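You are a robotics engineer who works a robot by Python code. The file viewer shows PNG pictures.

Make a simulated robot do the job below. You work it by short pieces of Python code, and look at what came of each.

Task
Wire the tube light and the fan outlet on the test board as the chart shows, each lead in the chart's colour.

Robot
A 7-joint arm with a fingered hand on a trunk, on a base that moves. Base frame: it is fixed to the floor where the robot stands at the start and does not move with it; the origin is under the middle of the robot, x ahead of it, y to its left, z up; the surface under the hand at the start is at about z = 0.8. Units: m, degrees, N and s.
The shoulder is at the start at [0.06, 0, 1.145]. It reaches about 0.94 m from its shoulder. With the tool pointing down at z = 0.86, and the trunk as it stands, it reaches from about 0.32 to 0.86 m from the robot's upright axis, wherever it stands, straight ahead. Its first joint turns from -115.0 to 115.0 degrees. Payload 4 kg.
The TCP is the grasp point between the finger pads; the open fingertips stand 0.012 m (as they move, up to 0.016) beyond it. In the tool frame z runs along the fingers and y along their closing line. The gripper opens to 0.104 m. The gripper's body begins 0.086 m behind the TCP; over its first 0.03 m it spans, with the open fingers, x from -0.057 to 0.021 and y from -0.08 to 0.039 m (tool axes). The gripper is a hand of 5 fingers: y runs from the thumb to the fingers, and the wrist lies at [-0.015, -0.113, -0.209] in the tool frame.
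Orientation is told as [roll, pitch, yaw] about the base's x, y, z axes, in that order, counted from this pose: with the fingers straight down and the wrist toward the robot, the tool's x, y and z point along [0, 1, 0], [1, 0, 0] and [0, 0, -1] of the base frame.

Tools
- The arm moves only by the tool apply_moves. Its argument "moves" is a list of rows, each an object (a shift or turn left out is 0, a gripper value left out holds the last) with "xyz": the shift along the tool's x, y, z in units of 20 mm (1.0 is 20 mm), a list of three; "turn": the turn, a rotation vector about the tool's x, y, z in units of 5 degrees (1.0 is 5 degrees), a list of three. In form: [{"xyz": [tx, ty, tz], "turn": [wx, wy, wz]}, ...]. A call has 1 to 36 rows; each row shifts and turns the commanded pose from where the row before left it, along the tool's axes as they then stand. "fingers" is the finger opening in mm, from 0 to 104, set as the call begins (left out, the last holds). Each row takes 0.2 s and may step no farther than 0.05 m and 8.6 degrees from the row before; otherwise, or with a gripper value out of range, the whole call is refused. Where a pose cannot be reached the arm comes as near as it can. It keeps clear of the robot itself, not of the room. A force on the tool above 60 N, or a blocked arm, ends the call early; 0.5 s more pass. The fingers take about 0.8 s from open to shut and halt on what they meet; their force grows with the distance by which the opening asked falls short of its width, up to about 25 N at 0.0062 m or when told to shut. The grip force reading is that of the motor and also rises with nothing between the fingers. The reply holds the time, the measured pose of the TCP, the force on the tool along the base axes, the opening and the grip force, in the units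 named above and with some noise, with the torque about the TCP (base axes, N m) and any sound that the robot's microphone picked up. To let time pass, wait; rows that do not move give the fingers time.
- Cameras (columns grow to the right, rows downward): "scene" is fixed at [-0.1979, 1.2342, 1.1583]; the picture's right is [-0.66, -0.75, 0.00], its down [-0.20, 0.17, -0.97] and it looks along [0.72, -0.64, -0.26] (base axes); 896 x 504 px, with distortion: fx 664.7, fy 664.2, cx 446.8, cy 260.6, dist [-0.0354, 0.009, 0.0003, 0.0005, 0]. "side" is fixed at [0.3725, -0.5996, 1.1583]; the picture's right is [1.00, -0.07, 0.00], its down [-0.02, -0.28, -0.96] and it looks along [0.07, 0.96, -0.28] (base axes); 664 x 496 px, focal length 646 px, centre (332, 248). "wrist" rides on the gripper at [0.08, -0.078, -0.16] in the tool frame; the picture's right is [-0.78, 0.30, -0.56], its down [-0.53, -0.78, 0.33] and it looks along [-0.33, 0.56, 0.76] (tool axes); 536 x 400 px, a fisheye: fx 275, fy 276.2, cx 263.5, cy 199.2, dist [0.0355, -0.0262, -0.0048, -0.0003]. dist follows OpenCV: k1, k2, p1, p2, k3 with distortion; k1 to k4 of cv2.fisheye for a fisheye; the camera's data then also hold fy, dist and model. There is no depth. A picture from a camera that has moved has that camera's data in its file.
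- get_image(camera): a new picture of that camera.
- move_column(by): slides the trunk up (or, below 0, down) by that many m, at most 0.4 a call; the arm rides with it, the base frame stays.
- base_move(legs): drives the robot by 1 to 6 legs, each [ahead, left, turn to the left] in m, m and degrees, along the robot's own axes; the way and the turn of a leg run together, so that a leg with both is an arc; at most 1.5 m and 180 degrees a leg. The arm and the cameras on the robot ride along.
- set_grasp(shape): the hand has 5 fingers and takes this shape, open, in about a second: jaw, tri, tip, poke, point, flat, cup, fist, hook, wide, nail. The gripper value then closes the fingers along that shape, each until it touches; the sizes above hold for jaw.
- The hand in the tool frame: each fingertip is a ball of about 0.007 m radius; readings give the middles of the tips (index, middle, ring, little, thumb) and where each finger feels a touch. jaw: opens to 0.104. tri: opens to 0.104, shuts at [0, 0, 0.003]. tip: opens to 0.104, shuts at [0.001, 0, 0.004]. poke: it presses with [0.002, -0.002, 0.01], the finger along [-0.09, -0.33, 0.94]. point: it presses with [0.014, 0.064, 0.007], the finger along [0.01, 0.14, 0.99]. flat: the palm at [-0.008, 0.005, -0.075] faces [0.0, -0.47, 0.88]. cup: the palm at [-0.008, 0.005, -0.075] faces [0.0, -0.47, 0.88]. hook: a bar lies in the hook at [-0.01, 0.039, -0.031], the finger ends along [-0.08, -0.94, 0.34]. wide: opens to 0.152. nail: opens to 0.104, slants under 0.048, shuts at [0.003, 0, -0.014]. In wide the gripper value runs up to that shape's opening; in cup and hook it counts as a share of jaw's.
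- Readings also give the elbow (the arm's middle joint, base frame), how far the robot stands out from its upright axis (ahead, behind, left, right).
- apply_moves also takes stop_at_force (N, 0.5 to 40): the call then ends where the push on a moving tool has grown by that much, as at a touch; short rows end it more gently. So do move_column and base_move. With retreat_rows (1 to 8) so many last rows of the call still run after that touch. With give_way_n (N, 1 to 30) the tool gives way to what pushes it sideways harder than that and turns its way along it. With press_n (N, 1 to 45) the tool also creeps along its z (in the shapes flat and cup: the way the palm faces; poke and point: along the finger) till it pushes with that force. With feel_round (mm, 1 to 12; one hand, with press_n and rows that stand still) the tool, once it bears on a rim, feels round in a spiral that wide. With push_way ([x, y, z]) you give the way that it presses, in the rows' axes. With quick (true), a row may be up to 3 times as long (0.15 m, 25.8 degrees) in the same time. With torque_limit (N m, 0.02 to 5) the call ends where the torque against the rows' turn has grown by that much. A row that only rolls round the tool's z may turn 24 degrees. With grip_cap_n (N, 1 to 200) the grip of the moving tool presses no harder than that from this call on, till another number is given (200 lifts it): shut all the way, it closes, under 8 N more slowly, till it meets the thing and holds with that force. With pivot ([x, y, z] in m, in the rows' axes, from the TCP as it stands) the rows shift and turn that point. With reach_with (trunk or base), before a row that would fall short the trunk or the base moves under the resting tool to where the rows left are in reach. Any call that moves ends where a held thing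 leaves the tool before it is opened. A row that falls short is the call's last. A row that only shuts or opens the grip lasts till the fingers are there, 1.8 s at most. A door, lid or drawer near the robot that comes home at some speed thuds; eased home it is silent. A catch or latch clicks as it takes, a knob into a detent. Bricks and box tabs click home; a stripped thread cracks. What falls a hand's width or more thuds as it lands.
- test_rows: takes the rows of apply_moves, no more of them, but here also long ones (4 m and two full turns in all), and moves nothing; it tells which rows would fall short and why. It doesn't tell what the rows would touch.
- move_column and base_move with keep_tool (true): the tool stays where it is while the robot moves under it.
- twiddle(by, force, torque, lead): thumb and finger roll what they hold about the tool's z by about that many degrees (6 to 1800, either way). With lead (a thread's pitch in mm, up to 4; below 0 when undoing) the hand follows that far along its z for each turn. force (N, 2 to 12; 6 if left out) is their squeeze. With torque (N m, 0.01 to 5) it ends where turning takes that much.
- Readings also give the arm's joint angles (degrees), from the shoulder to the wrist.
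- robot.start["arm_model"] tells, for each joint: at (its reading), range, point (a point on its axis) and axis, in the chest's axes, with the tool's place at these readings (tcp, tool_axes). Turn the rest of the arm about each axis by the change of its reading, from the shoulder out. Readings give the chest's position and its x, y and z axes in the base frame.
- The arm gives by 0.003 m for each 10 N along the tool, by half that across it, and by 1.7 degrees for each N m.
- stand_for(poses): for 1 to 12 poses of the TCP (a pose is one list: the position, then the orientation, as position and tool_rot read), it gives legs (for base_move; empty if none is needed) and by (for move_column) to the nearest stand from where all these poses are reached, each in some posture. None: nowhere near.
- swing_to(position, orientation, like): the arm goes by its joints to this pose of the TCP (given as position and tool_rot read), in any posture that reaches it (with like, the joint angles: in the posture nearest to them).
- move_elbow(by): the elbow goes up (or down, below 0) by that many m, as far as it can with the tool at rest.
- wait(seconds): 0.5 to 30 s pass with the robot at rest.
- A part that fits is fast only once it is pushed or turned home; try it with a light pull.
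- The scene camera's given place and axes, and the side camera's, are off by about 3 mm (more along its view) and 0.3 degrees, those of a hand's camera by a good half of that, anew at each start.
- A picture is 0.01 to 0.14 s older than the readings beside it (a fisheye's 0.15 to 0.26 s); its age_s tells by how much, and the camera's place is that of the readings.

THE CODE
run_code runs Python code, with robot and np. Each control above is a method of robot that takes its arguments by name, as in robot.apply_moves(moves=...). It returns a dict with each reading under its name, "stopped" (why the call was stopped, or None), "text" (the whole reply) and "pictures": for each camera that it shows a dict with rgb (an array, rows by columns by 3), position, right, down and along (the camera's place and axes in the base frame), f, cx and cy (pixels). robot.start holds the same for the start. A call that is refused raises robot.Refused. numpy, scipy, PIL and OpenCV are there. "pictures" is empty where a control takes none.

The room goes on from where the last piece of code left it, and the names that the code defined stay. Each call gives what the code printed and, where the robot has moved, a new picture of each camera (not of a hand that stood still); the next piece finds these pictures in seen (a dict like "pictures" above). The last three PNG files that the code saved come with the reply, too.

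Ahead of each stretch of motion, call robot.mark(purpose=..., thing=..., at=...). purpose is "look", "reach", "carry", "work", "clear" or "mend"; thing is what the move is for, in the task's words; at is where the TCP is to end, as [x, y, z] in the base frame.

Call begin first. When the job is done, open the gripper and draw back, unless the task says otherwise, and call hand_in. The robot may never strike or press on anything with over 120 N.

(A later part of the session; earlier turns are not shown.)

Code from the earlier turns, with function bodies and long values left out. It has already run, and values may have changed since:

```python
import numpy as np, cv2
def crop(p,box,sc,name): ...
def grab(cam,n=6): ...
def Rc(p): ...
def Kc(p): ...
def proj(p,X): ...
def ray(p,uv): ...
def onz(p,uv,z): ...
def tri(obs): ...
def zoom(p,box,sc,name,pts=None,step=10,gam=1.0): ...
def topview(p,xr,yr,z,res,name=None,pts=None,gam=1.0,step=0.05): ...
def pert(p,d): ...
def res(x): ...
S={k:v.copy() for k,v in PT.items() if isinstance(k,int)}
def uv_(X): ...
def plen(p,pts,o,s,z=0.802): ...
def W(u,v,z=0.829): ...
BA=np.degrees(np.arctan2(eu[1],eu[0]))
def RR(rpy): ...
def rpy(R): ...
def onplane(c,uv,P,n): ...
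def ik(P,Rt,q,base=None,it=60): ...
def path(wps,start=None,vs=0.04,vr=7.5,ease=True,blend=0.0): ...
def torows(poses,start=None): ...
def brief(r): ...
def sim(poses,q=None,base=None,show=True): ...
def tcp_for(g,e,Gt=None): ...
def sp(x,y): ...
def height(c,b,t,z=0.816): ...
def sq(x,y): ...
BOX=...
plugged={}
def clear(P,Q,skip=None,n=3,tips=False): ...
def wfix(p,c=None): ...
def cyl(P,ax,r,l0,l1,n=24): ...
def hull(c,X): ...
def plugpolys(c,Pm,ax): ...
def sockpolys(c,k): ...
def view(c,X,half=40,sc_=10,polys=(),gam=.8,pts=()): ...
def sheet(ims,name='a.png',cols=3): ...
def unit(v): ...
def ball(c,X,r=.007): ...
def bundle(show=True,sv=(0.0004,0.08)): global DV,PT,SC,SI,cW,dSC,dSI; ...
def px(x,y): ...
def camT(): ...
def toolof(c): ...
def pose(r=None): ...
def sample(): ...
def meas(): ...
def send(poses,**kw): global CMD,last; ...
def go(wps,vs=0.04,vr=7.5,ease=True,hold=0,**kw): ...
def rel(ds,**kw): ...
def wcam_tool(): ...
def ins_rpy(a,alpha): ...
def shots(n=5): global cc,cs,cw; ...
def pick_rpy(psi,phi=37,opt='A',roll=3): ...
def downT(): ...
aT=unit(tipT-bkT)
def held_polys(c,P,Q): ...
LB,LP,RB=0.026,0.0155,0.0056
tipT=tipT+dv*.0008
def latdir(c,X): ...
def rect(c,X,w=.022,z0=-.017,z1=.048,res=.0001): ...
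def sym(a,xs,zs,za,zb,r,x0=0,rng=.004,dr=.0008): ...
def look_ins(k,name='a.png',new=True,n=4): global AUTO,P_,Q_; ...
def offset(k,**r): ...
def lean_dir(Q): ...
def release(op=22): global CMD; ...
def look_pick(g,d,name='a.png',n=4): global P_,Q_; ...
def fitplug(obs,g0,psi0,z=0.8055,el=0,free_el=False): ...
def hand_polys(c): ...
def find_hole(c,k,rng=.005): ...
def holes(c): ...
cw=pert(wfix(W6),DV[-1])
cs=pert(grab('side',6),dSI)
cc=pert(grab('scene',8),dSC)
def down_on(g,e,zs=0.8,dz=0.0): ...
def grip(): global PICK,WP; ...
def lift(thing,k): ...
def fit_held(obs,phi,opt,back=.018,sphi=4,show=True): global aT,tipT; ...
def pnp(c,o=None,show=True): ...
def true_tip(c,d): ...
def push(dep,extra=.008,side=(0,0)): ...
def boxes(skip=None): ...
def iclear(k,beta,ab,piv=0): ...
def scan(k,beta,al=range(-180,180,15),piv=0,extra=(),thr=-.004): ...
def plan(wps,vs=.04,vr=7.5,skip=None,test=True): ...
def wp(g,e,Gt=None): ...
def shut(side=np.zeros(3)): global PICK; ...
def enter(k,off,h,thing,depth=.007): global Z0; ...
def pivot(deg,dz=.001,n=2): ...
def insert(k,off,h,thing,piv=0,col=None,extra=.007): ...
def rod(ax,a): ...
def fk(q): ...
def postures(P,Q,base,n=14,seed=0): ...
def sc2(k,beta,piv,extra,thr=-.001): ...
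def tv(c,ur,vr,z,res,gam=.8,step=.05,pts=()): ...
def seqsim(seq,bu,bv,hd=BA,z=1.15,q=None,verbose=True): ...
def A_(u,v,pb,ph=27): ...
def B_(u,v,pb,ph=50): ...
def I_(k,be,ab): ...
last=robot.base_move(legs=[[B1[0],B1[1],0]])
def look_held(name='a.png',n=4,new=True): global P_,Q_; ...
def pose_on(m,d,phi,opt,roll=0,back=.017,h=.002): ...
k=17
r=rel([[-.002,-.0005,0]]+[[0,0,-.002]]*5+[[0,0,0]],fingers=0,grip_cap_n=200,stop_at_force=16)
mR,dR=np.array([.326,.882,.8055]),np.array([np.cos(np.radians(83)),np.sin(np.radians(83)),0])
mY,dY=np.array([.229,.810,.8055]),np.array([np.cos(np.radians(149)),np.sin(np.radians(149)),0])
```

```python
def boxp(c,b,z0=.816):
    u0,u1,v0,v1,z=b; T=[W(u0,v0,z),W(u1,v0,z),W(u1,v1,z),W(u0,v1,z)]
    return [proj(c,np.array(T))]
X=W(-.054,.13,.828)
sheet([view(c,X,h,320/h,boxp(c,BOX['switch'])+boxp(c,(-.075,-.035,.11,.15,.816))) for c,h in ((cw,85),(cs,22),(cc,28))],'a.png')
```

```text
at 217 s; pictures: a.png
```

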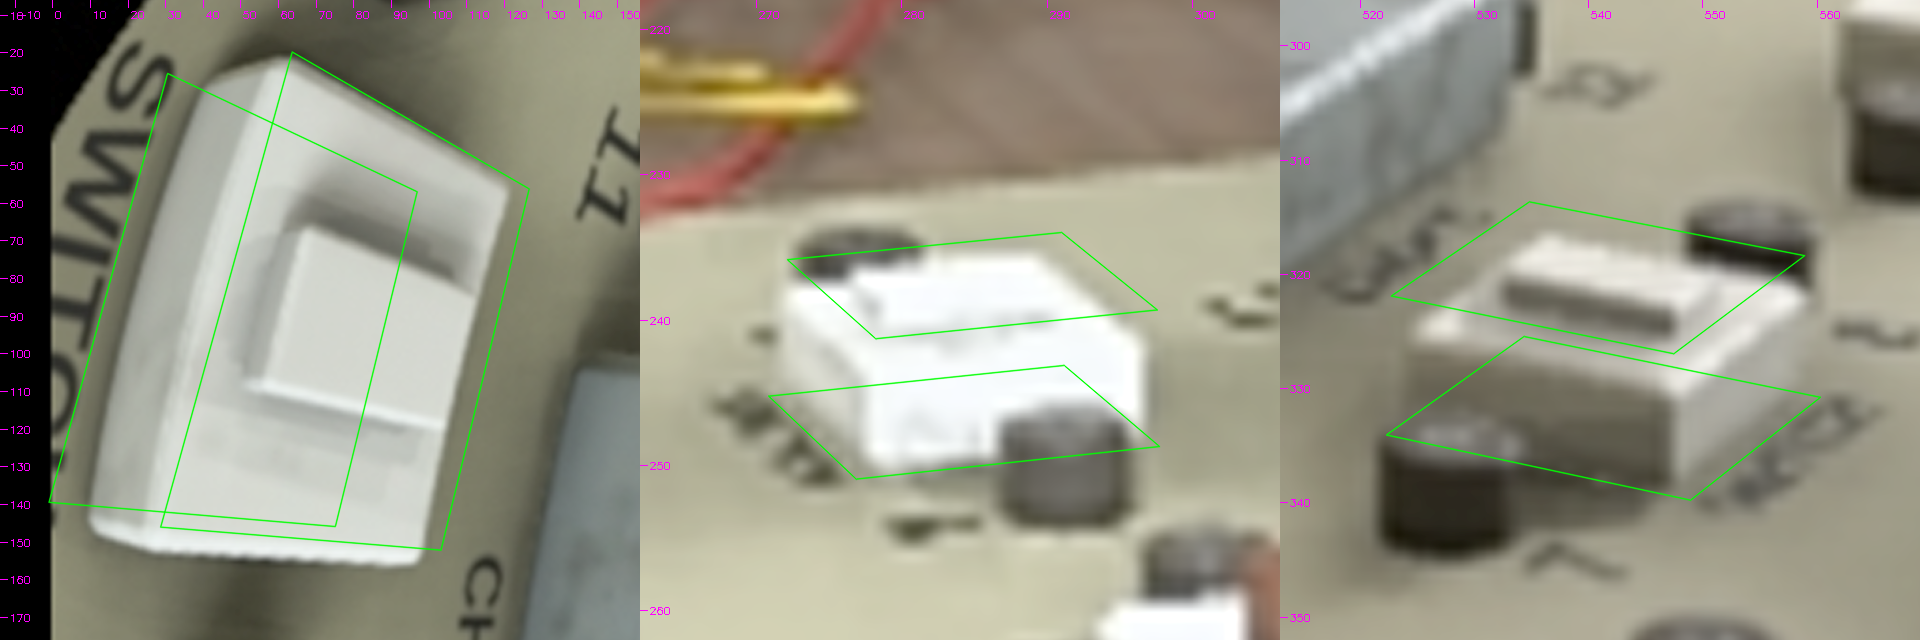

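```python
BOX['switch']=(-.073,-.037,.111,.149,.830); BOX['rocker']=(-.067,-.042,.122,.138,.8345)
print([(ab,)+iclear(8,-67,ab) for ab in (60,70,80,90,100)])
mY,dY,pY=fitplug([(cc,'t',(488,455)),(cc,'f',(483.7,446.8)),(cc,'b',(477.5,433.5)),(cs,'m',(220.6,220.8)),(cs,'t',(209.7,219.4))],mY,149)
def pickpose(m,d,phi,opt='A',back=.018,offy=-.0035):
    psi=np.degrees(np.arctan2(d[1],d[0])); e=pick_rpy(psi,phi,opt,0); g=m+d*(LB/2-back)+RR(e)[:,1]*offy; g[2]=m[2]+.003
    return g,e
g,e=pickpose(mY,dY,24,back=.0185)
wps=[wp(W(-.01,.17,.945),[-35,0,63]),wp(W(-.09,.35,.92),[5,0,60]),wp(g+[0,0,.06],[e[0]-3,0,e[2]]),wp(g+[0,0,.022],e)]
if plan(wps,vs=.04):
    robot.mark(purpose='reach',thing='yellow lead for 8-12',at=list(tcp_for(g,e)))
    go(wps,vs=.04,fingers=18)
    shots(1); look_pick(mY,dY)
```

```text
[(60, 0.0034, 'idxDIP-idxPIP0', 'rocker'), (70, 0.0027, 'idxDIP', 'rocker'), (80, 0.0022, 'idxDIP', 'rocker'), (90, 0.0023, 'idxDIP', 'rocker'), (100, 0.0028, 'idxDIP', 'rocker')]
mid [0.228  0.8117 0.8057] [-0.1156  0.4142] psi 150.4 el -0.0 res [ 0.1  0.2  0.5  0.1 -0.   0.5  0.5 -0.3  1.2 -0.1  0.5 -0. ]
sim q [  41.   51.   54.  117.   41.  -15. -128.] err 0.0001 margin 35 elbow [0.1  0.37 1.37] wrist [0.26 0.57 1.13]
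sim q [  11.   43.   31.  116.   67.   13. -113.] err 0.0001 margin 34 elbow [0.13 0.51 1.4 ] wrist [0.25 0.65 1.11]
sim q [   9.   63.   29.  108.   67.   18. -113.] err 0.0000 margin 37 elbow [0.2  0.51 1.31] wrist [0.26 0.66 1.  ]
14 rows; clearance (0.0236, 'ttip', 'table')
every row is in reach
t 221.0 stop None pos [0.2294, 0.8106, 0.8162] rot [24.0, 0.0, 60.4] F [0.8, -0.9, 0.7] T [-0.02, -0.02, -0.02] gap 0.0186 gf 0.0 q [10.0, 63.1, 31.0, 108.3, 65.3, 17.3, -111.7]
    joints allow a turn about the tool's z of: [360.0, -170.0]
    off cmd mm [ 0.   1.8 -0.5] deg [ 0.02  0.01 -0.  ]
at 221 s; pictures: scene, wrist, side, a.png
```

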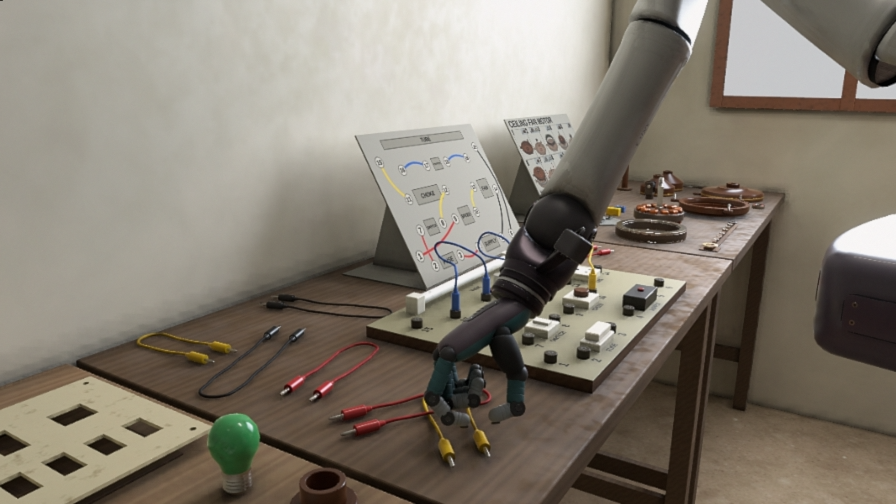

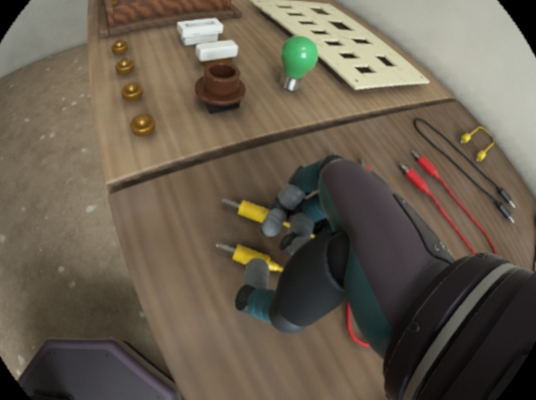

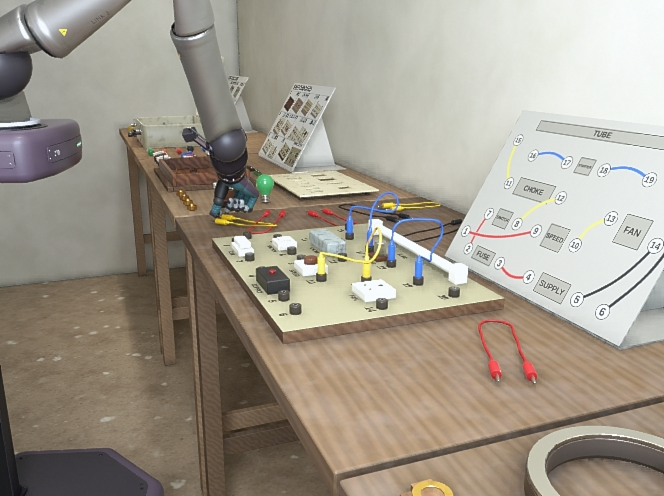

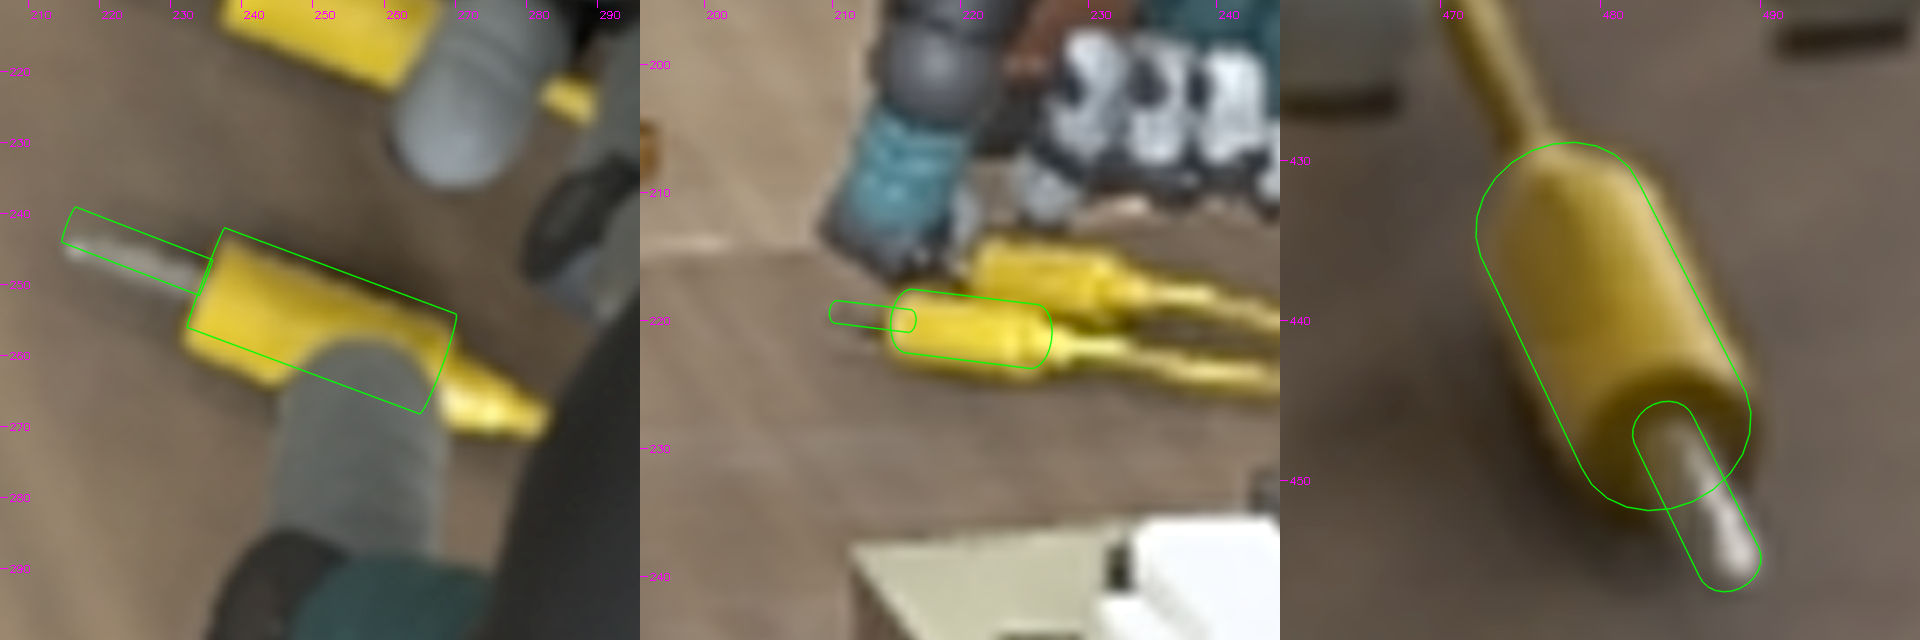

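```python
m2,d2,p2=fitplug([(cw,'t',(215.3,244)),(cw,'f',(234.3,251.3)),(cw,'b',(267,263.3))],mY,pY)
g,e=pickpose(m2,d2,24,back=.019,offy=-.003)
down_on(g,e)
print(last['text'].split('\njoint angles')[0].split('shape')[1])
if np.linalg.norm(last['wrist_force'])<3.5:
    grip()
    if last['finger_gap']>.004:
        lift('yellow lead for 8-12',8)
        fit_held([('w','f',(239.5,240.8)),('w','b',(274,253.5))],24,'A',back=.018,sphi=1,show=False)
        look_held()
```

```text
mid [0.2274 0.81   0.8055] [-0.1167  0.4128] psi 150.6 el 0.0 res [-0.3 -0.1  0.1  0.   0.1  0.1 -0.   0. ]
t 222.1 stop None pos [0.2301, 0.8069, 0.7948] rot [24.0, 0.0, 60.4] F [0.6, 0.2, 0.3] T [-0.01, 0.02, 0.02] gap 0.0186 gf 0.0 q [11.4, 67.3, 31.5, 106.8, 65.0, 15.8, -114.6]
    joints allow a turn about the tool's z of: [360.0, -170.0]
    off cmd mm [ 0.6 -0.9  0.6] deg [ 0.05 -0.04 -0.21]
: nail
fingertips: [[0.0034, 0.0164, -0.0118], [-0.0087, -0.004, -0.0469], [-0.0248, -0.0067, -0.0548], [-0.0366, -0.0089, -0.061], [0.0028, -0.0173, -0.0158]]
t 223.0 stop None pos [0.2303, 0.8076, 0.7935] rot [24.0, -0.1, 60.4] F [-0.2, -0.6, 3.4] T [-0.01, 0.0, 0.02] gap 0.0187 gf 0.0 q [11.4, 67.6, 31.7, 106.7, 65.1, 15.7, -114.8]
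    mean force: [-0.14, -0.22, 0.93]
    touch: [[-0.0025, 0.0203, -0.0086], -, -, -, [-0.0019, -0.0194, -0.0071]]
    joints allow a turn about the tool's z of: [360.0, -170.0]
t 224.8 stop None pos [0.2304, 0.8078, 0.7923] rot [24.0, -0.1, 60.4] F [0.8, -0.3, 2.6] T [0.0, -0.02, -0.02] gap 0.0081 gf 5.1 q [11.4, 67.6, 31.7, 106.6, 65.1, 15.6, -114.8]
    mean force: [-0.04, 0.01, 2.52]
    touch: [[0.0021, 0.006, -0.0114], -, -, -, [0.0016, -0.0069, -0.0137]]
    joints allow a turn about the tool's z of: [360.0, -170.0]
G at pick [0.2315 0.8049 0.8067] [0.0042, 0.0107, -0.0142] [0.003, -0.0125, -0.0153]
t 225.9 stop None pos [0.2291, 0.8068, 0.8124] rot [24.0, 0.0, 60.4] F [-0.2, 0.1, 0.6] T [0.0, 0.0, 0.03] gap 0.0063 gf 2.7 q [10.9, 64.1, 31.4, 108.2, 64.6, 16.8, -112.1]
    touch: [[0.0031, 0.0049, -0.0129], -, -, -, [0.0022, -0.0066, -0.0128]]
    joints allow a turn about the tool's z of: [360.0, -170.0]
    off cmd mm [-1.3 -0.5  0.6] deg [-0.03  0.03  0.06]
t 227.0 stop None pos [0.2293, 0.8075, 0.8281] rot [24.0, 0.0, 60.4] F [-0.1, 0.5, -0.5] T [-0.01, 0.05, 0.0] gap 0.0053 gf 8.0 q [10.3, 61.0, 30.8, 109.3, 63.9, 18.2, -109.4]
    touch: [[0.003, 0.0039, -0.013], -, -, -, [0.0031, -0.0064, -0.0128]]
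    joints allow a turn about the tool's z of: [360.0, -170.0]
    off cmd mm [-0.5  0.2 -0.6] deg [-0.03  0.05  0.04]
at 227 s; pictures: scene, wrist, side, a.png
```

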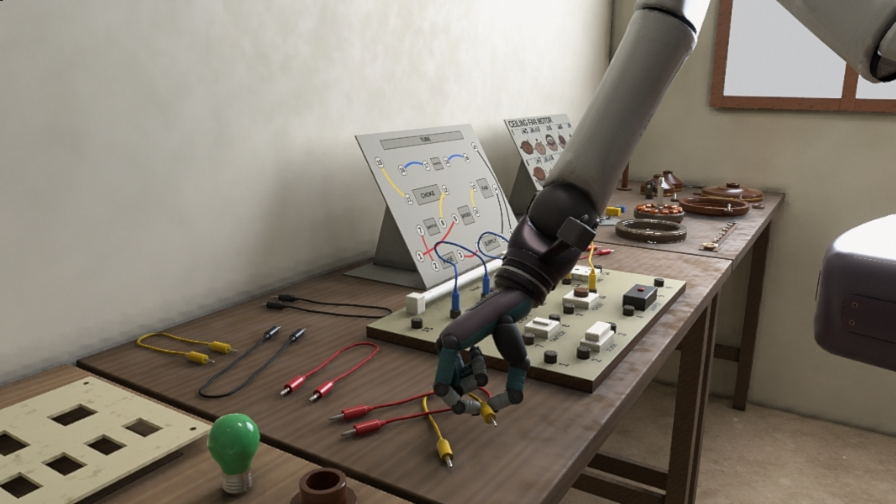

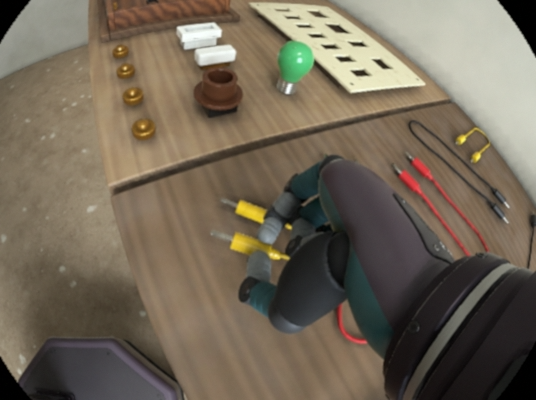

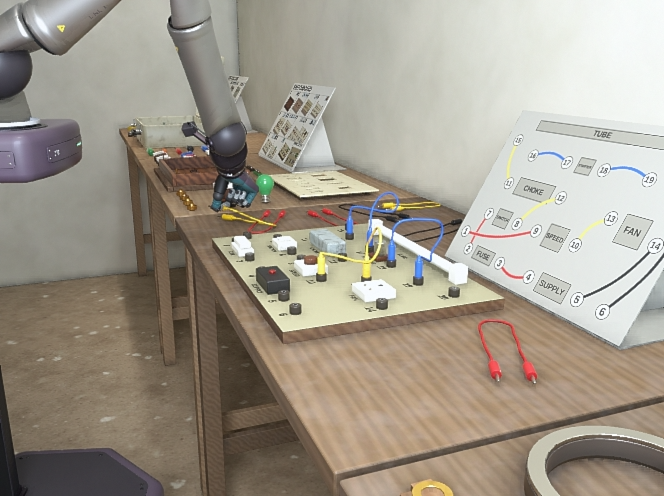

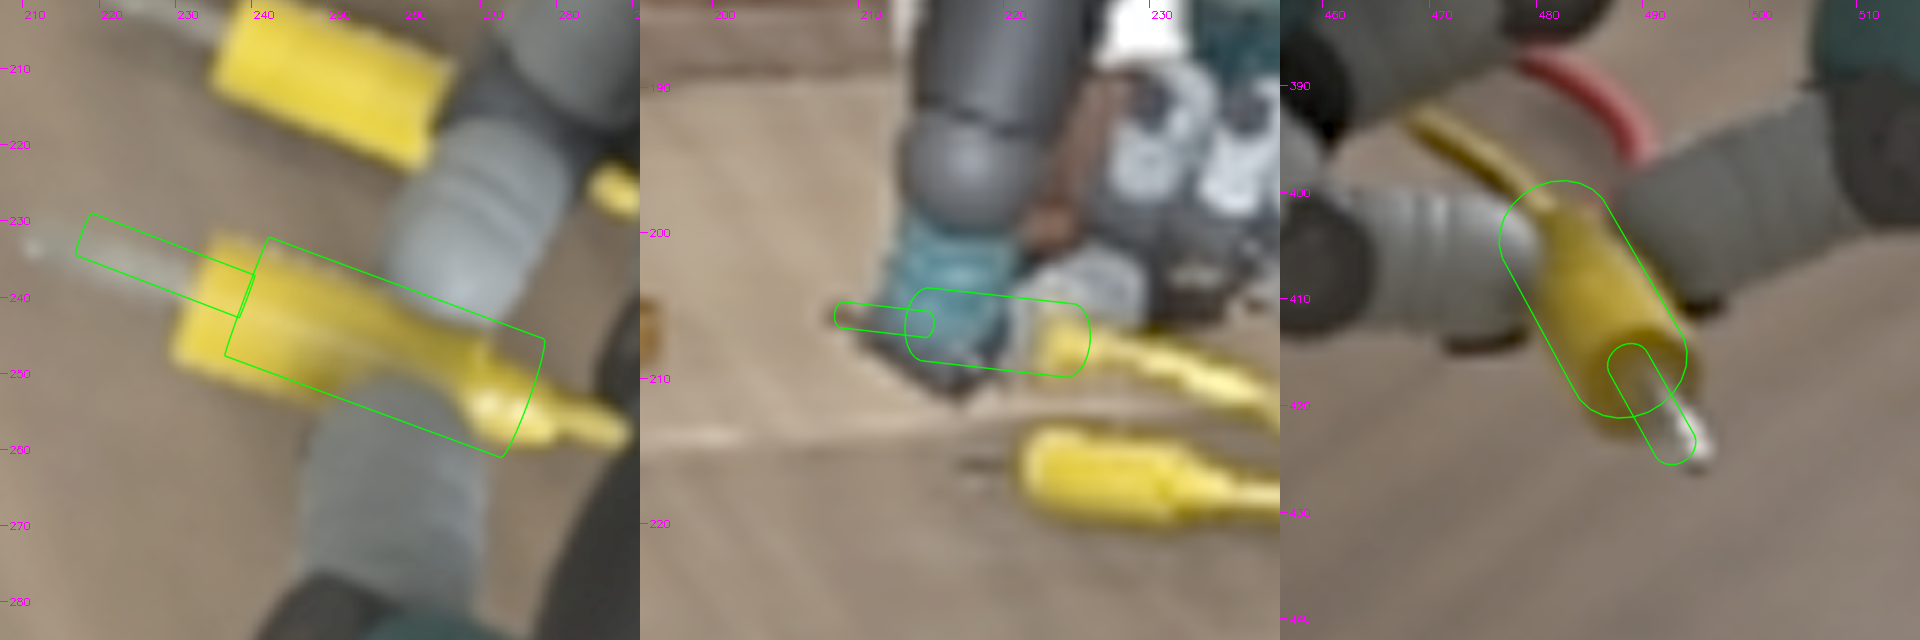

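```python
fit_held([('w','t',(210.5,233)),('w','f',(232.5,240.3)),('w','b',(268,252)),(cc,'t',(495.5,424.5)),(cc,'f',(490,417.5)),(cs,'t',(207.7,205.8))],23,'A',back=.021)
k=8
for ab in (70,80,90):
    eI=ins_rpy(aT,ab+BA); print(ab,np.round(eI,1),clear(tcp_for(S[k]+[0,0,-.0185],eI,tipT),RR(eI),k,3))
eI=ins_rpy(aT,80+BA)
wps=[wp(W(-.115,.385,.89),[12,0,64]),wp(W(-.12,.29,.925),[-15,0,76]),wp(W(-.105,.18,.93),[-45,0,89]),wp(S[k]+[0,0,.04],eI,tipT),wp(S[k]+[0,0,.009],eI,tipT)]
if plan(wps,vs=.022,skip=k):
    go(wps,vs=.022,hold=1)
    shots(1); look_ins(k)
```

```text
phi 22.8 yaw -3.2 h,y,back,kin mm [ 3.5 -0.2 21.   1.6 -0.1 -0.3] res [-0.1 -0.2 -0.6 -0.1  1.1  0.3 -0.3  0.5  0.4 -0.3 -0.7 -0.5]
70 [-67.2  -3.2  86.8] [(0.0067, 'idxDIP', 'rocker'), (0.01, 'itip-idxDIP0', 'switch'), (0.0176, 'idxMCP-palmX0', 'fusetop')]
80 [-67.2  -3.2  96.8] [(0.0066, 'idxDIP', 'rocker'), (0.01, 'itip-idxDIP0', 'switch'), (0.0139, 'idxMCP', 'fusetop')]
90 [-67.2  -3.2 106.8] [(0.0068, 'idxDIP', 'rocker'), (0.01, 'itip-idxDIP0', 'switch'), (0.0117, 'idxMCP', 'fusetop')]
sim q [  32.   46.   49.  125.   57.    0. -133.] err 0.0000 margin 27 elbow [0.11 0.42 1.39] wrist [0.21 0.61 1.12]
sim q [  73.   73.   64.  128.   14.   -5. -164.] err 0.0000 margin 8 elbow [-0.01  0.23  1.25] wrist [0.18 0.47 1.07]
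sim q [  84.  103.   66.  107.  -17.   17. -172.] err 0.0002 margin 0 elbow [-0.07  0.21  1.07] wrist [0.22 0.38 0.96]
21 rows; clearance (0.0335, 'idxDIP', 'rocker')
every row is in reach
t 232.3 stop None pos [0.3924, 0.5177, 0.8714] rot [-67.1, -3.3, 96.8] F [-0.4, 0.5, -0.3] T [0.02, 0.0, 0.0] gap 0.0053 gf 8.1 q [86.0, 109.1, 70.4, 106.9, -38.3, 19.6, -154.0]
    touch: [[0.0031, 0.004, -0.0133], -, -, -, [0.0031, -0.0061, -0.0134]]
    joints allow a turn about the tool's z of: [0.0, -170.0]
    off cmd mm [ 1.3 -0.5  0.2] deg [0.15 0.06 0.04]
w socket 0.4  body 1.2 (pred 1.0)  pin 0.7 (pred 1.0) l [ 0.51 -0.86]
s socket 0.2  body 2.1 (pred 1.3)  pin 1.2 (pred 1.3) l [ 1.   -0.01]
c socket 0.2  body -1.6 (pred -0.8)  pin -1.5 (pred -0.8) l [-0.78 -0.63]
pred tip-socket mm [ 1.3 -0.3  9.4] axis [-0.001  0.003 -1.   ]
at 233 s; pictures: scene, wrist, side, a.png
```

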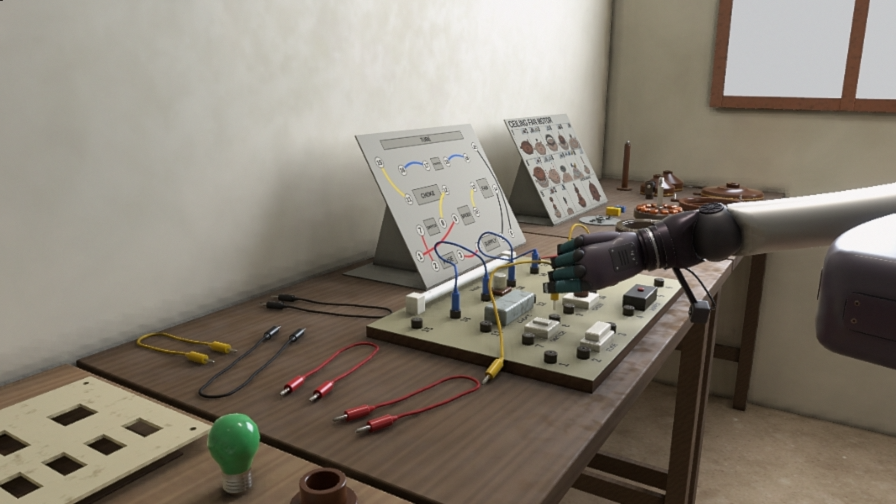

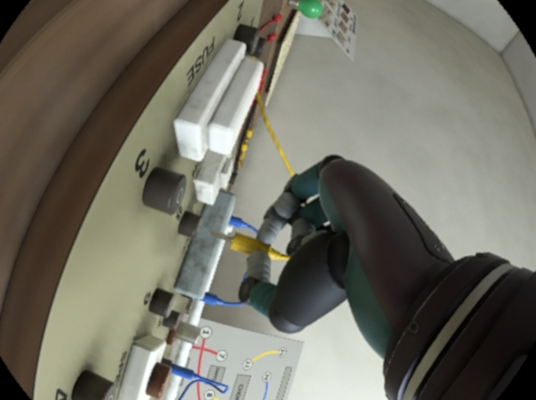

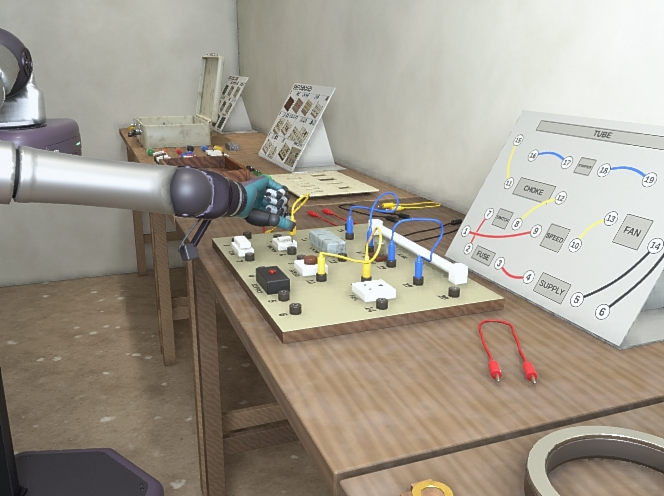

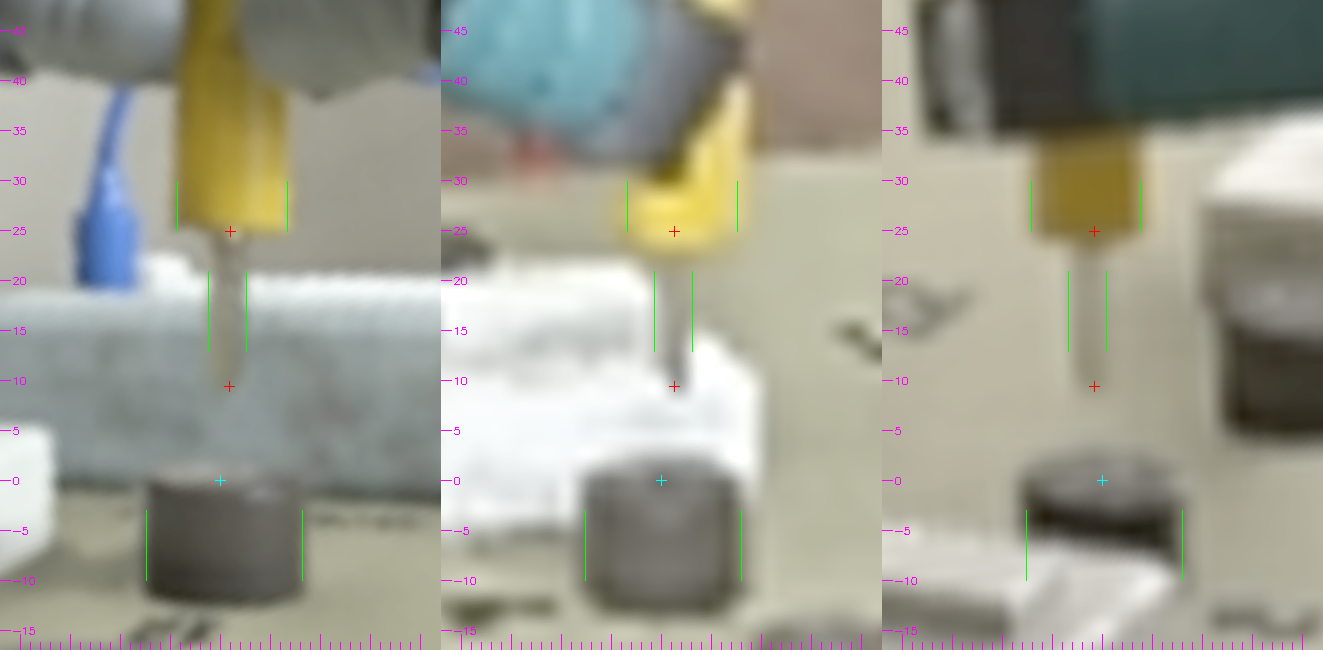

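```python
off=offset(k,w=.4,s=1.3,c=-1.4)
def finish(k,thing):
    """second push after a stall: give way to the side force, push the rest"""
    F=np.array(last['wrist_force']); s=np.clip(F[:2]*.00045,-.002,.002)
    r=rel([[s[0],s[1],0]]+[[0,0,-.002]]*5+[[0,0,0]],fingers=0,grip_cap_n=200,stop_at_force=16)
    print('depth mm %.1f'%((Z0-meas()[0][2])*1000))
    if 'snap' in r['text']: plugged[k]=thing; print('SNAP')
def after(k):
    print(last['text'].split('\njoint angles')[0].split('finger_gap')[1])
    shots(2); sheet([view(cw,S[k]+[0,0,.02],60,5),view(cs,S[k]+[0,0,.02],30,10),view(cc,S[k]+[0,0,.02],40,7.5)],'a.png')
insert(k,off,.0088,'yellow plug into socket 8'); after(k)
```

```text
offset mm [1.35 0.34] resid [-0.    0.03  0.06  0.    0.1 ]
t 235.0 stop None pos [0.3915, 0.5188, 0.8585] rot [-67.1, -3.3, 97.0] F [0.8, 3.1, 2.9] T [0.11, 0.0, -0.05] gap 0.0051 gf 17.8 q [86.5, 111.2, 69.7, 105.7, -39.0, 20.4, -155.7]
    touch: [[0.0089, 0.0041, -0.0077], -, -, -, [0.0059, -0.0067, -0.0114]]
    joints allow a turn about the tool's z of: [0.0, -170.0]
    off cmd mm [0.7 1.2 2.9] deg [0.12 0.02 0.17]
depth mm 4.7
t 237.9 stop stopped in row 11: the force on the tool changed by as much as was asked; the commanded pose now lies on the row's line, as far along as the tool got pos [0.3906, 0.5169, 0.8452] rot [-67.1, -3.4, 96.8] F [0.4, 1.2, 3.7] T [-0.07, 0.05, 0.02] gap 0.005 gf 25.2 q [86.9, 113.6, 69.6, 104.4, -41.5, 21.4, -155.5]
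    touch: [[0.0036, 0.0039, -0.0107], -, -, -, [0.0035, -0.0063, -0.0107]]
    joints allow a turn about the tool's z of: [0.0, -170.0]
    heard: snap
    stopped in row 11: the force on the tool changed by as much as was asked; the commanded pose now lies on the row's line, as far along as the tool got
depth mm 17.1
SNAP
: 0.005
grasp_force: 25.2
shape: nail
fingertips: [[0.0033, 0.0095, -0.0131], [-0.008, -0.002, -0.0593], [-0.0243, -0.0041, -0.0651], [-0.0371, -0.0061, -0.0711], [0.0029, -0.0103, -0.0164]]
touch: [[0.0036, 0.0039, -0.0107], -, -, -, [0.0035, -0.0063, -0.0107]]
at 238 s; pictures: scene, wrist, side, a.png
```

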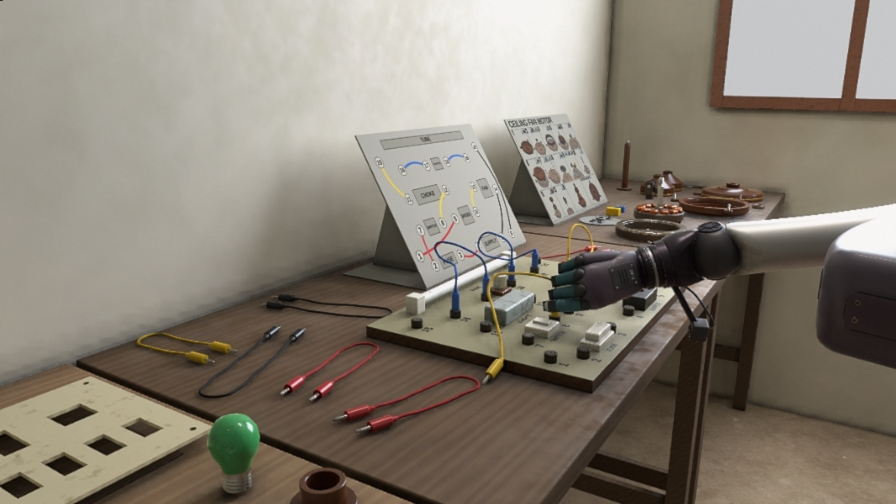

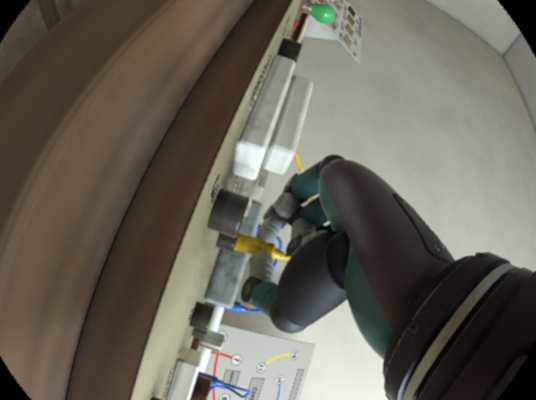

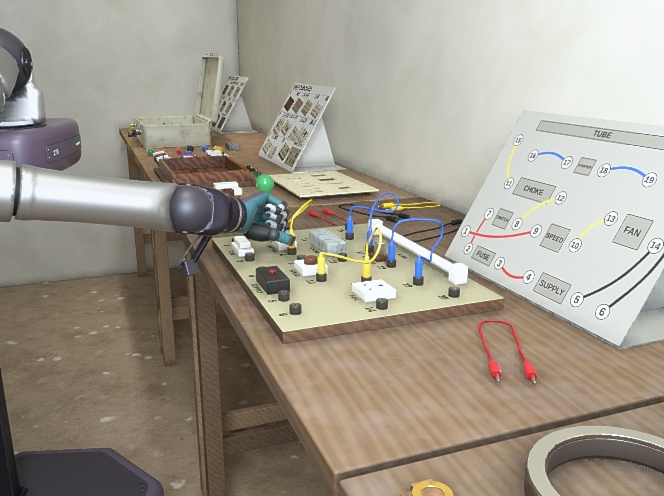

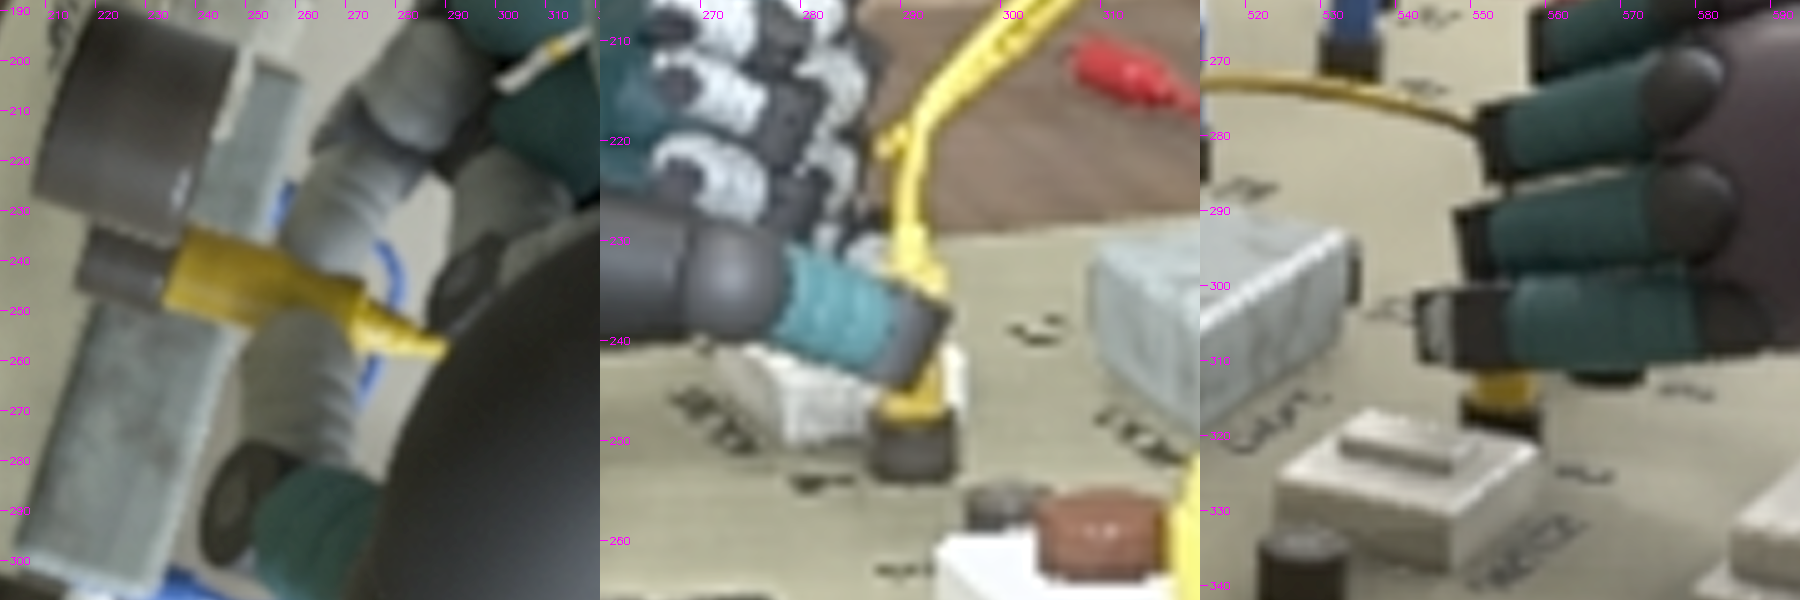

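```python
release(18)
shots(1); shots(4); X=W(-.04,.25,.815)
sheet([view(cw,X,50,320/50),view(cs,X,40,8),view(cc,X,30,320/30)],'a.png')
```

```text
t 239.7 stop None pos [0.3612, 0.5132, 0.9047] rot [-67.1, -3.3, 96.9] F [0.2, 0.3, 0.8] T [0.02, -0.01, 0.01] gap 0.019 gf 0.2 q [91.4, 105.0, 70.8, 114.1, -39.9, 19.5, -149.5]
    joints allow a turn about the tool's z of: [10.0, -170.0]
    off cmd mm [ 0.2  0.3 -0.5] deg [ 0.04 -0.04  0.05]
at 240 s; pictures: scene, wrist, side, a.png
```

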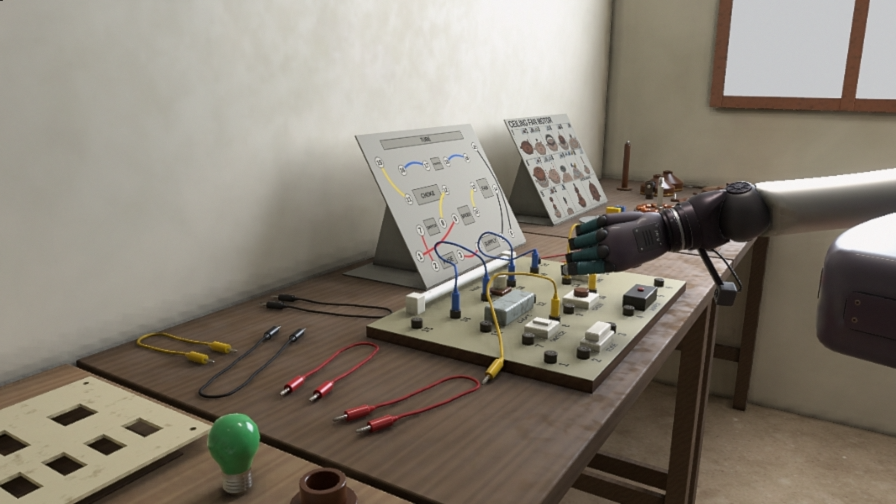

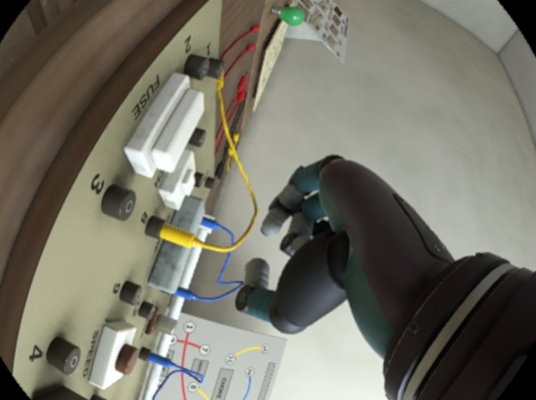

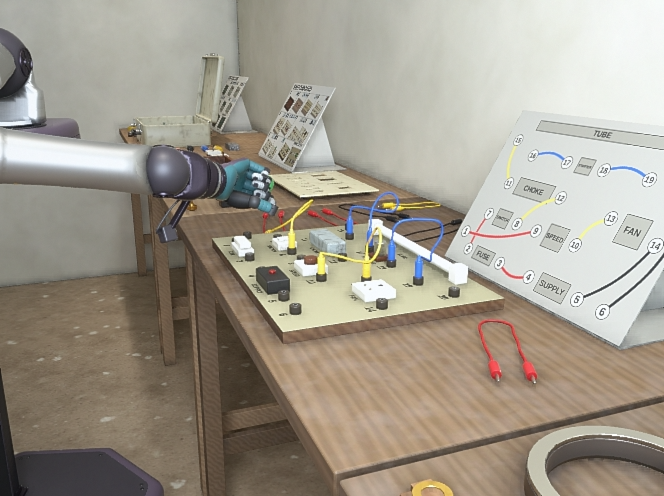

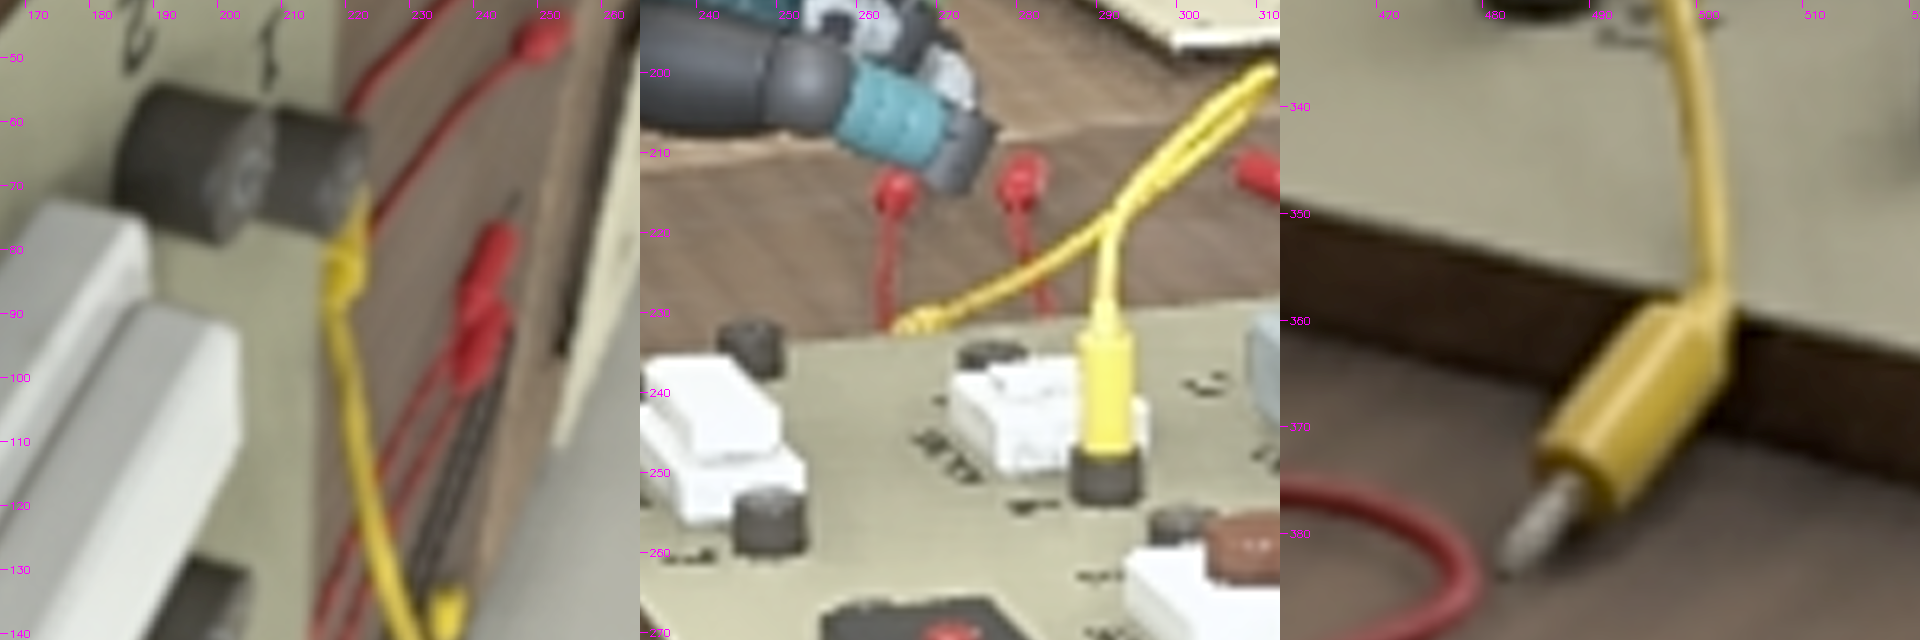

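```python
OB=[(cc,'t',(482.3,383)),(cc,'f',(489,374)),(cc,'b',(499.3,362.3)),(cc,'e',(502.3,358)),(cs,'e',(268.5,230.8)),(cw,'e',(218.5,89))]
mb,db,pb=fitplug(OB,W(-.05,.26,0),125,z=.81,el=18,free_el=True); print('tip',mb+db*.0285)
for opt,phis in (('A',(20,24,28,32,36)),):
  for roll in (-10,0,10):
    s=''
    for phi in phis:
        g,e=pose_on(mb,db,phi,opt,roll,back=.016); c_=clear(tcp_for(g,e),RR(e),None,1)[0]; s+=' %d:%.1f(%s/%s)'%(phi,c_[0]*1000,c_[1],c_[2])
    print(opt,roll,s)
for be in (-58,-62,-66,-70):
    for pv in (0,8): print(be,pv,sc2(12,be,pv,[]))
print('B',sc2(12,38,0,[]))
for a,b in (((491,280),(311,200)),((497,335),(292,218)),((520,272),(303,205))):
    X=tri([(cc,a),(cs,b)]); print(np.round(uv_(X[0]),3),X[0][2].round(3),X[1])
```

```text
mid [0.3327 0.6871 0.8119] [-0.0514  0.2646] psi 104.2 el 17.6 res [ 0.3 -0.9 -0.4  1.5 -0.4 -0.5  0.6 -0.4  0.8  0.  -0.3 -1.   0.1 -0. ]
tip [0.326  0.7134 0.8033]
A -10  20:4.6(thIP/table) 24:4.5(thIP/table) 28:4.4(thIP/table) 32:4.3(thIP/table) 36:3.3(ringDIP/board)
A 0  20:4.4(midPIP/board) 24:3.1(midPIP/board) 28:1.7(midPIP/board) 32:0.3(midPIP/board) 36:-1.6(ringPIP/board)
A 10  20:-1.5(midPIP/board) 24:-2.8(midPIP/board) 28:-4.2(midPIP/board) 32:-5.6(midPIP/board) 36:-7.0(midPIP/board)
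-58 0 -150:2 -140:2 -20:-0 -10:4 0:5 10:9 140:3 150:7 160:10 170:7
-58 8 -170:7 -160:6 -150:6 -140:2 -40:-1 -30:0 -20:2 -10:4 0:5 10:9 20:6 30:1 130:-1 140:3 150:7 160:11 170:7
-62 0 -140:2 -20:-1 -10:3 0:-0 10:9 160:-0 170:5
-62 8 -150:2 -140:2 -20:0 -10:4 0:5 10:9 130:-1 140:3 150:7 160:10 170:6
-66 0 -140:-0
-66 8 -140:2 -20:-0 -10:3 0:0 10:9 160:-0 170:6
-70 0 
-70 8 -140:2
B -50:-1 -40:3 -30:7 -20:10 -10:10 0:8 10:7 20:0
[0.01  0.163] 0.892 [array([-0.49, -0.94]), array([-0.39,  0.66])]
[-0.02   0.211] 0.841 [array([-4.41, -6.73]), array([-3.2 ,  4.23])]
[-0.018  0.125] 0.895 [array([0.63, 1.12]), array([ 0.51, -0.83])]
at 240 s; pictures: none, as the robot has not moved
```

```python
g,e=pose_on(mb,db,32,'A',-6,back=.016); print(g,e)
wps=[wp(W(-.095,.19,.92),[-35,-3,62]),wp(W(-.07,.275,.89),[0,e[1],e[2]+12]),wp(g+[0,0,.045]+db*.006,[e[0]-3,e[1],e[2]]),wp(g+[0,0,.02]+db*.004,e)]
if plan(wps,vs=.03):
    robot.mark(purpose='reach',thing='second yellow plug',at=list(tcp_for(g,e)))
    go(wps,vs=.03,fingers=22)
    shots(2); look_pick(mb,db)
```

```text
[0.333  0.6848 0.8147] [14.3421 -5.7192 16.0434]
sim q [  59.   63.   57.  132.   -0.  -29. -118.] err 0.0001 margin 20 elbow [0.05 0.28 1.31] wrist [0.16 0.52 1.07]
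sim q [ 40.  63.  60. 125.  37. -36. -98.] err 0.0000 margin 20 elbow [0.13 0.35 1.31] wrist [0.2  0.61 1.09]
sim q [ 47.  86.  60. 117.  28. -35. -84.] err 0.0000 margin 28 elbow [0.13 0.3  1.17] wrist [0.23 0.59 1.01]
18 rows; clearance (0.0221, 'thIP', 'board')
every row is in reach
t 243.9 stop None pos [0.335, 0.6913, 0.8181] rot [14.3, -5.9, 16.2] F [0.7, 0.3, -0.3] T [0.01, 0.02, -0.02] gap 0.0221 gf 0.0 q [47.6, 87.8, 60.0, 116.8, 27.3, -35.9, -85.1]
    joints allow a turn about the tool's z of: [180.0, -210.0]
    off cmd mm [-0.3  1.3 -0.9] deg [-0.05 -0.24  0.15]
at 244 s; pictures: scene, wrist, side, a.png
```

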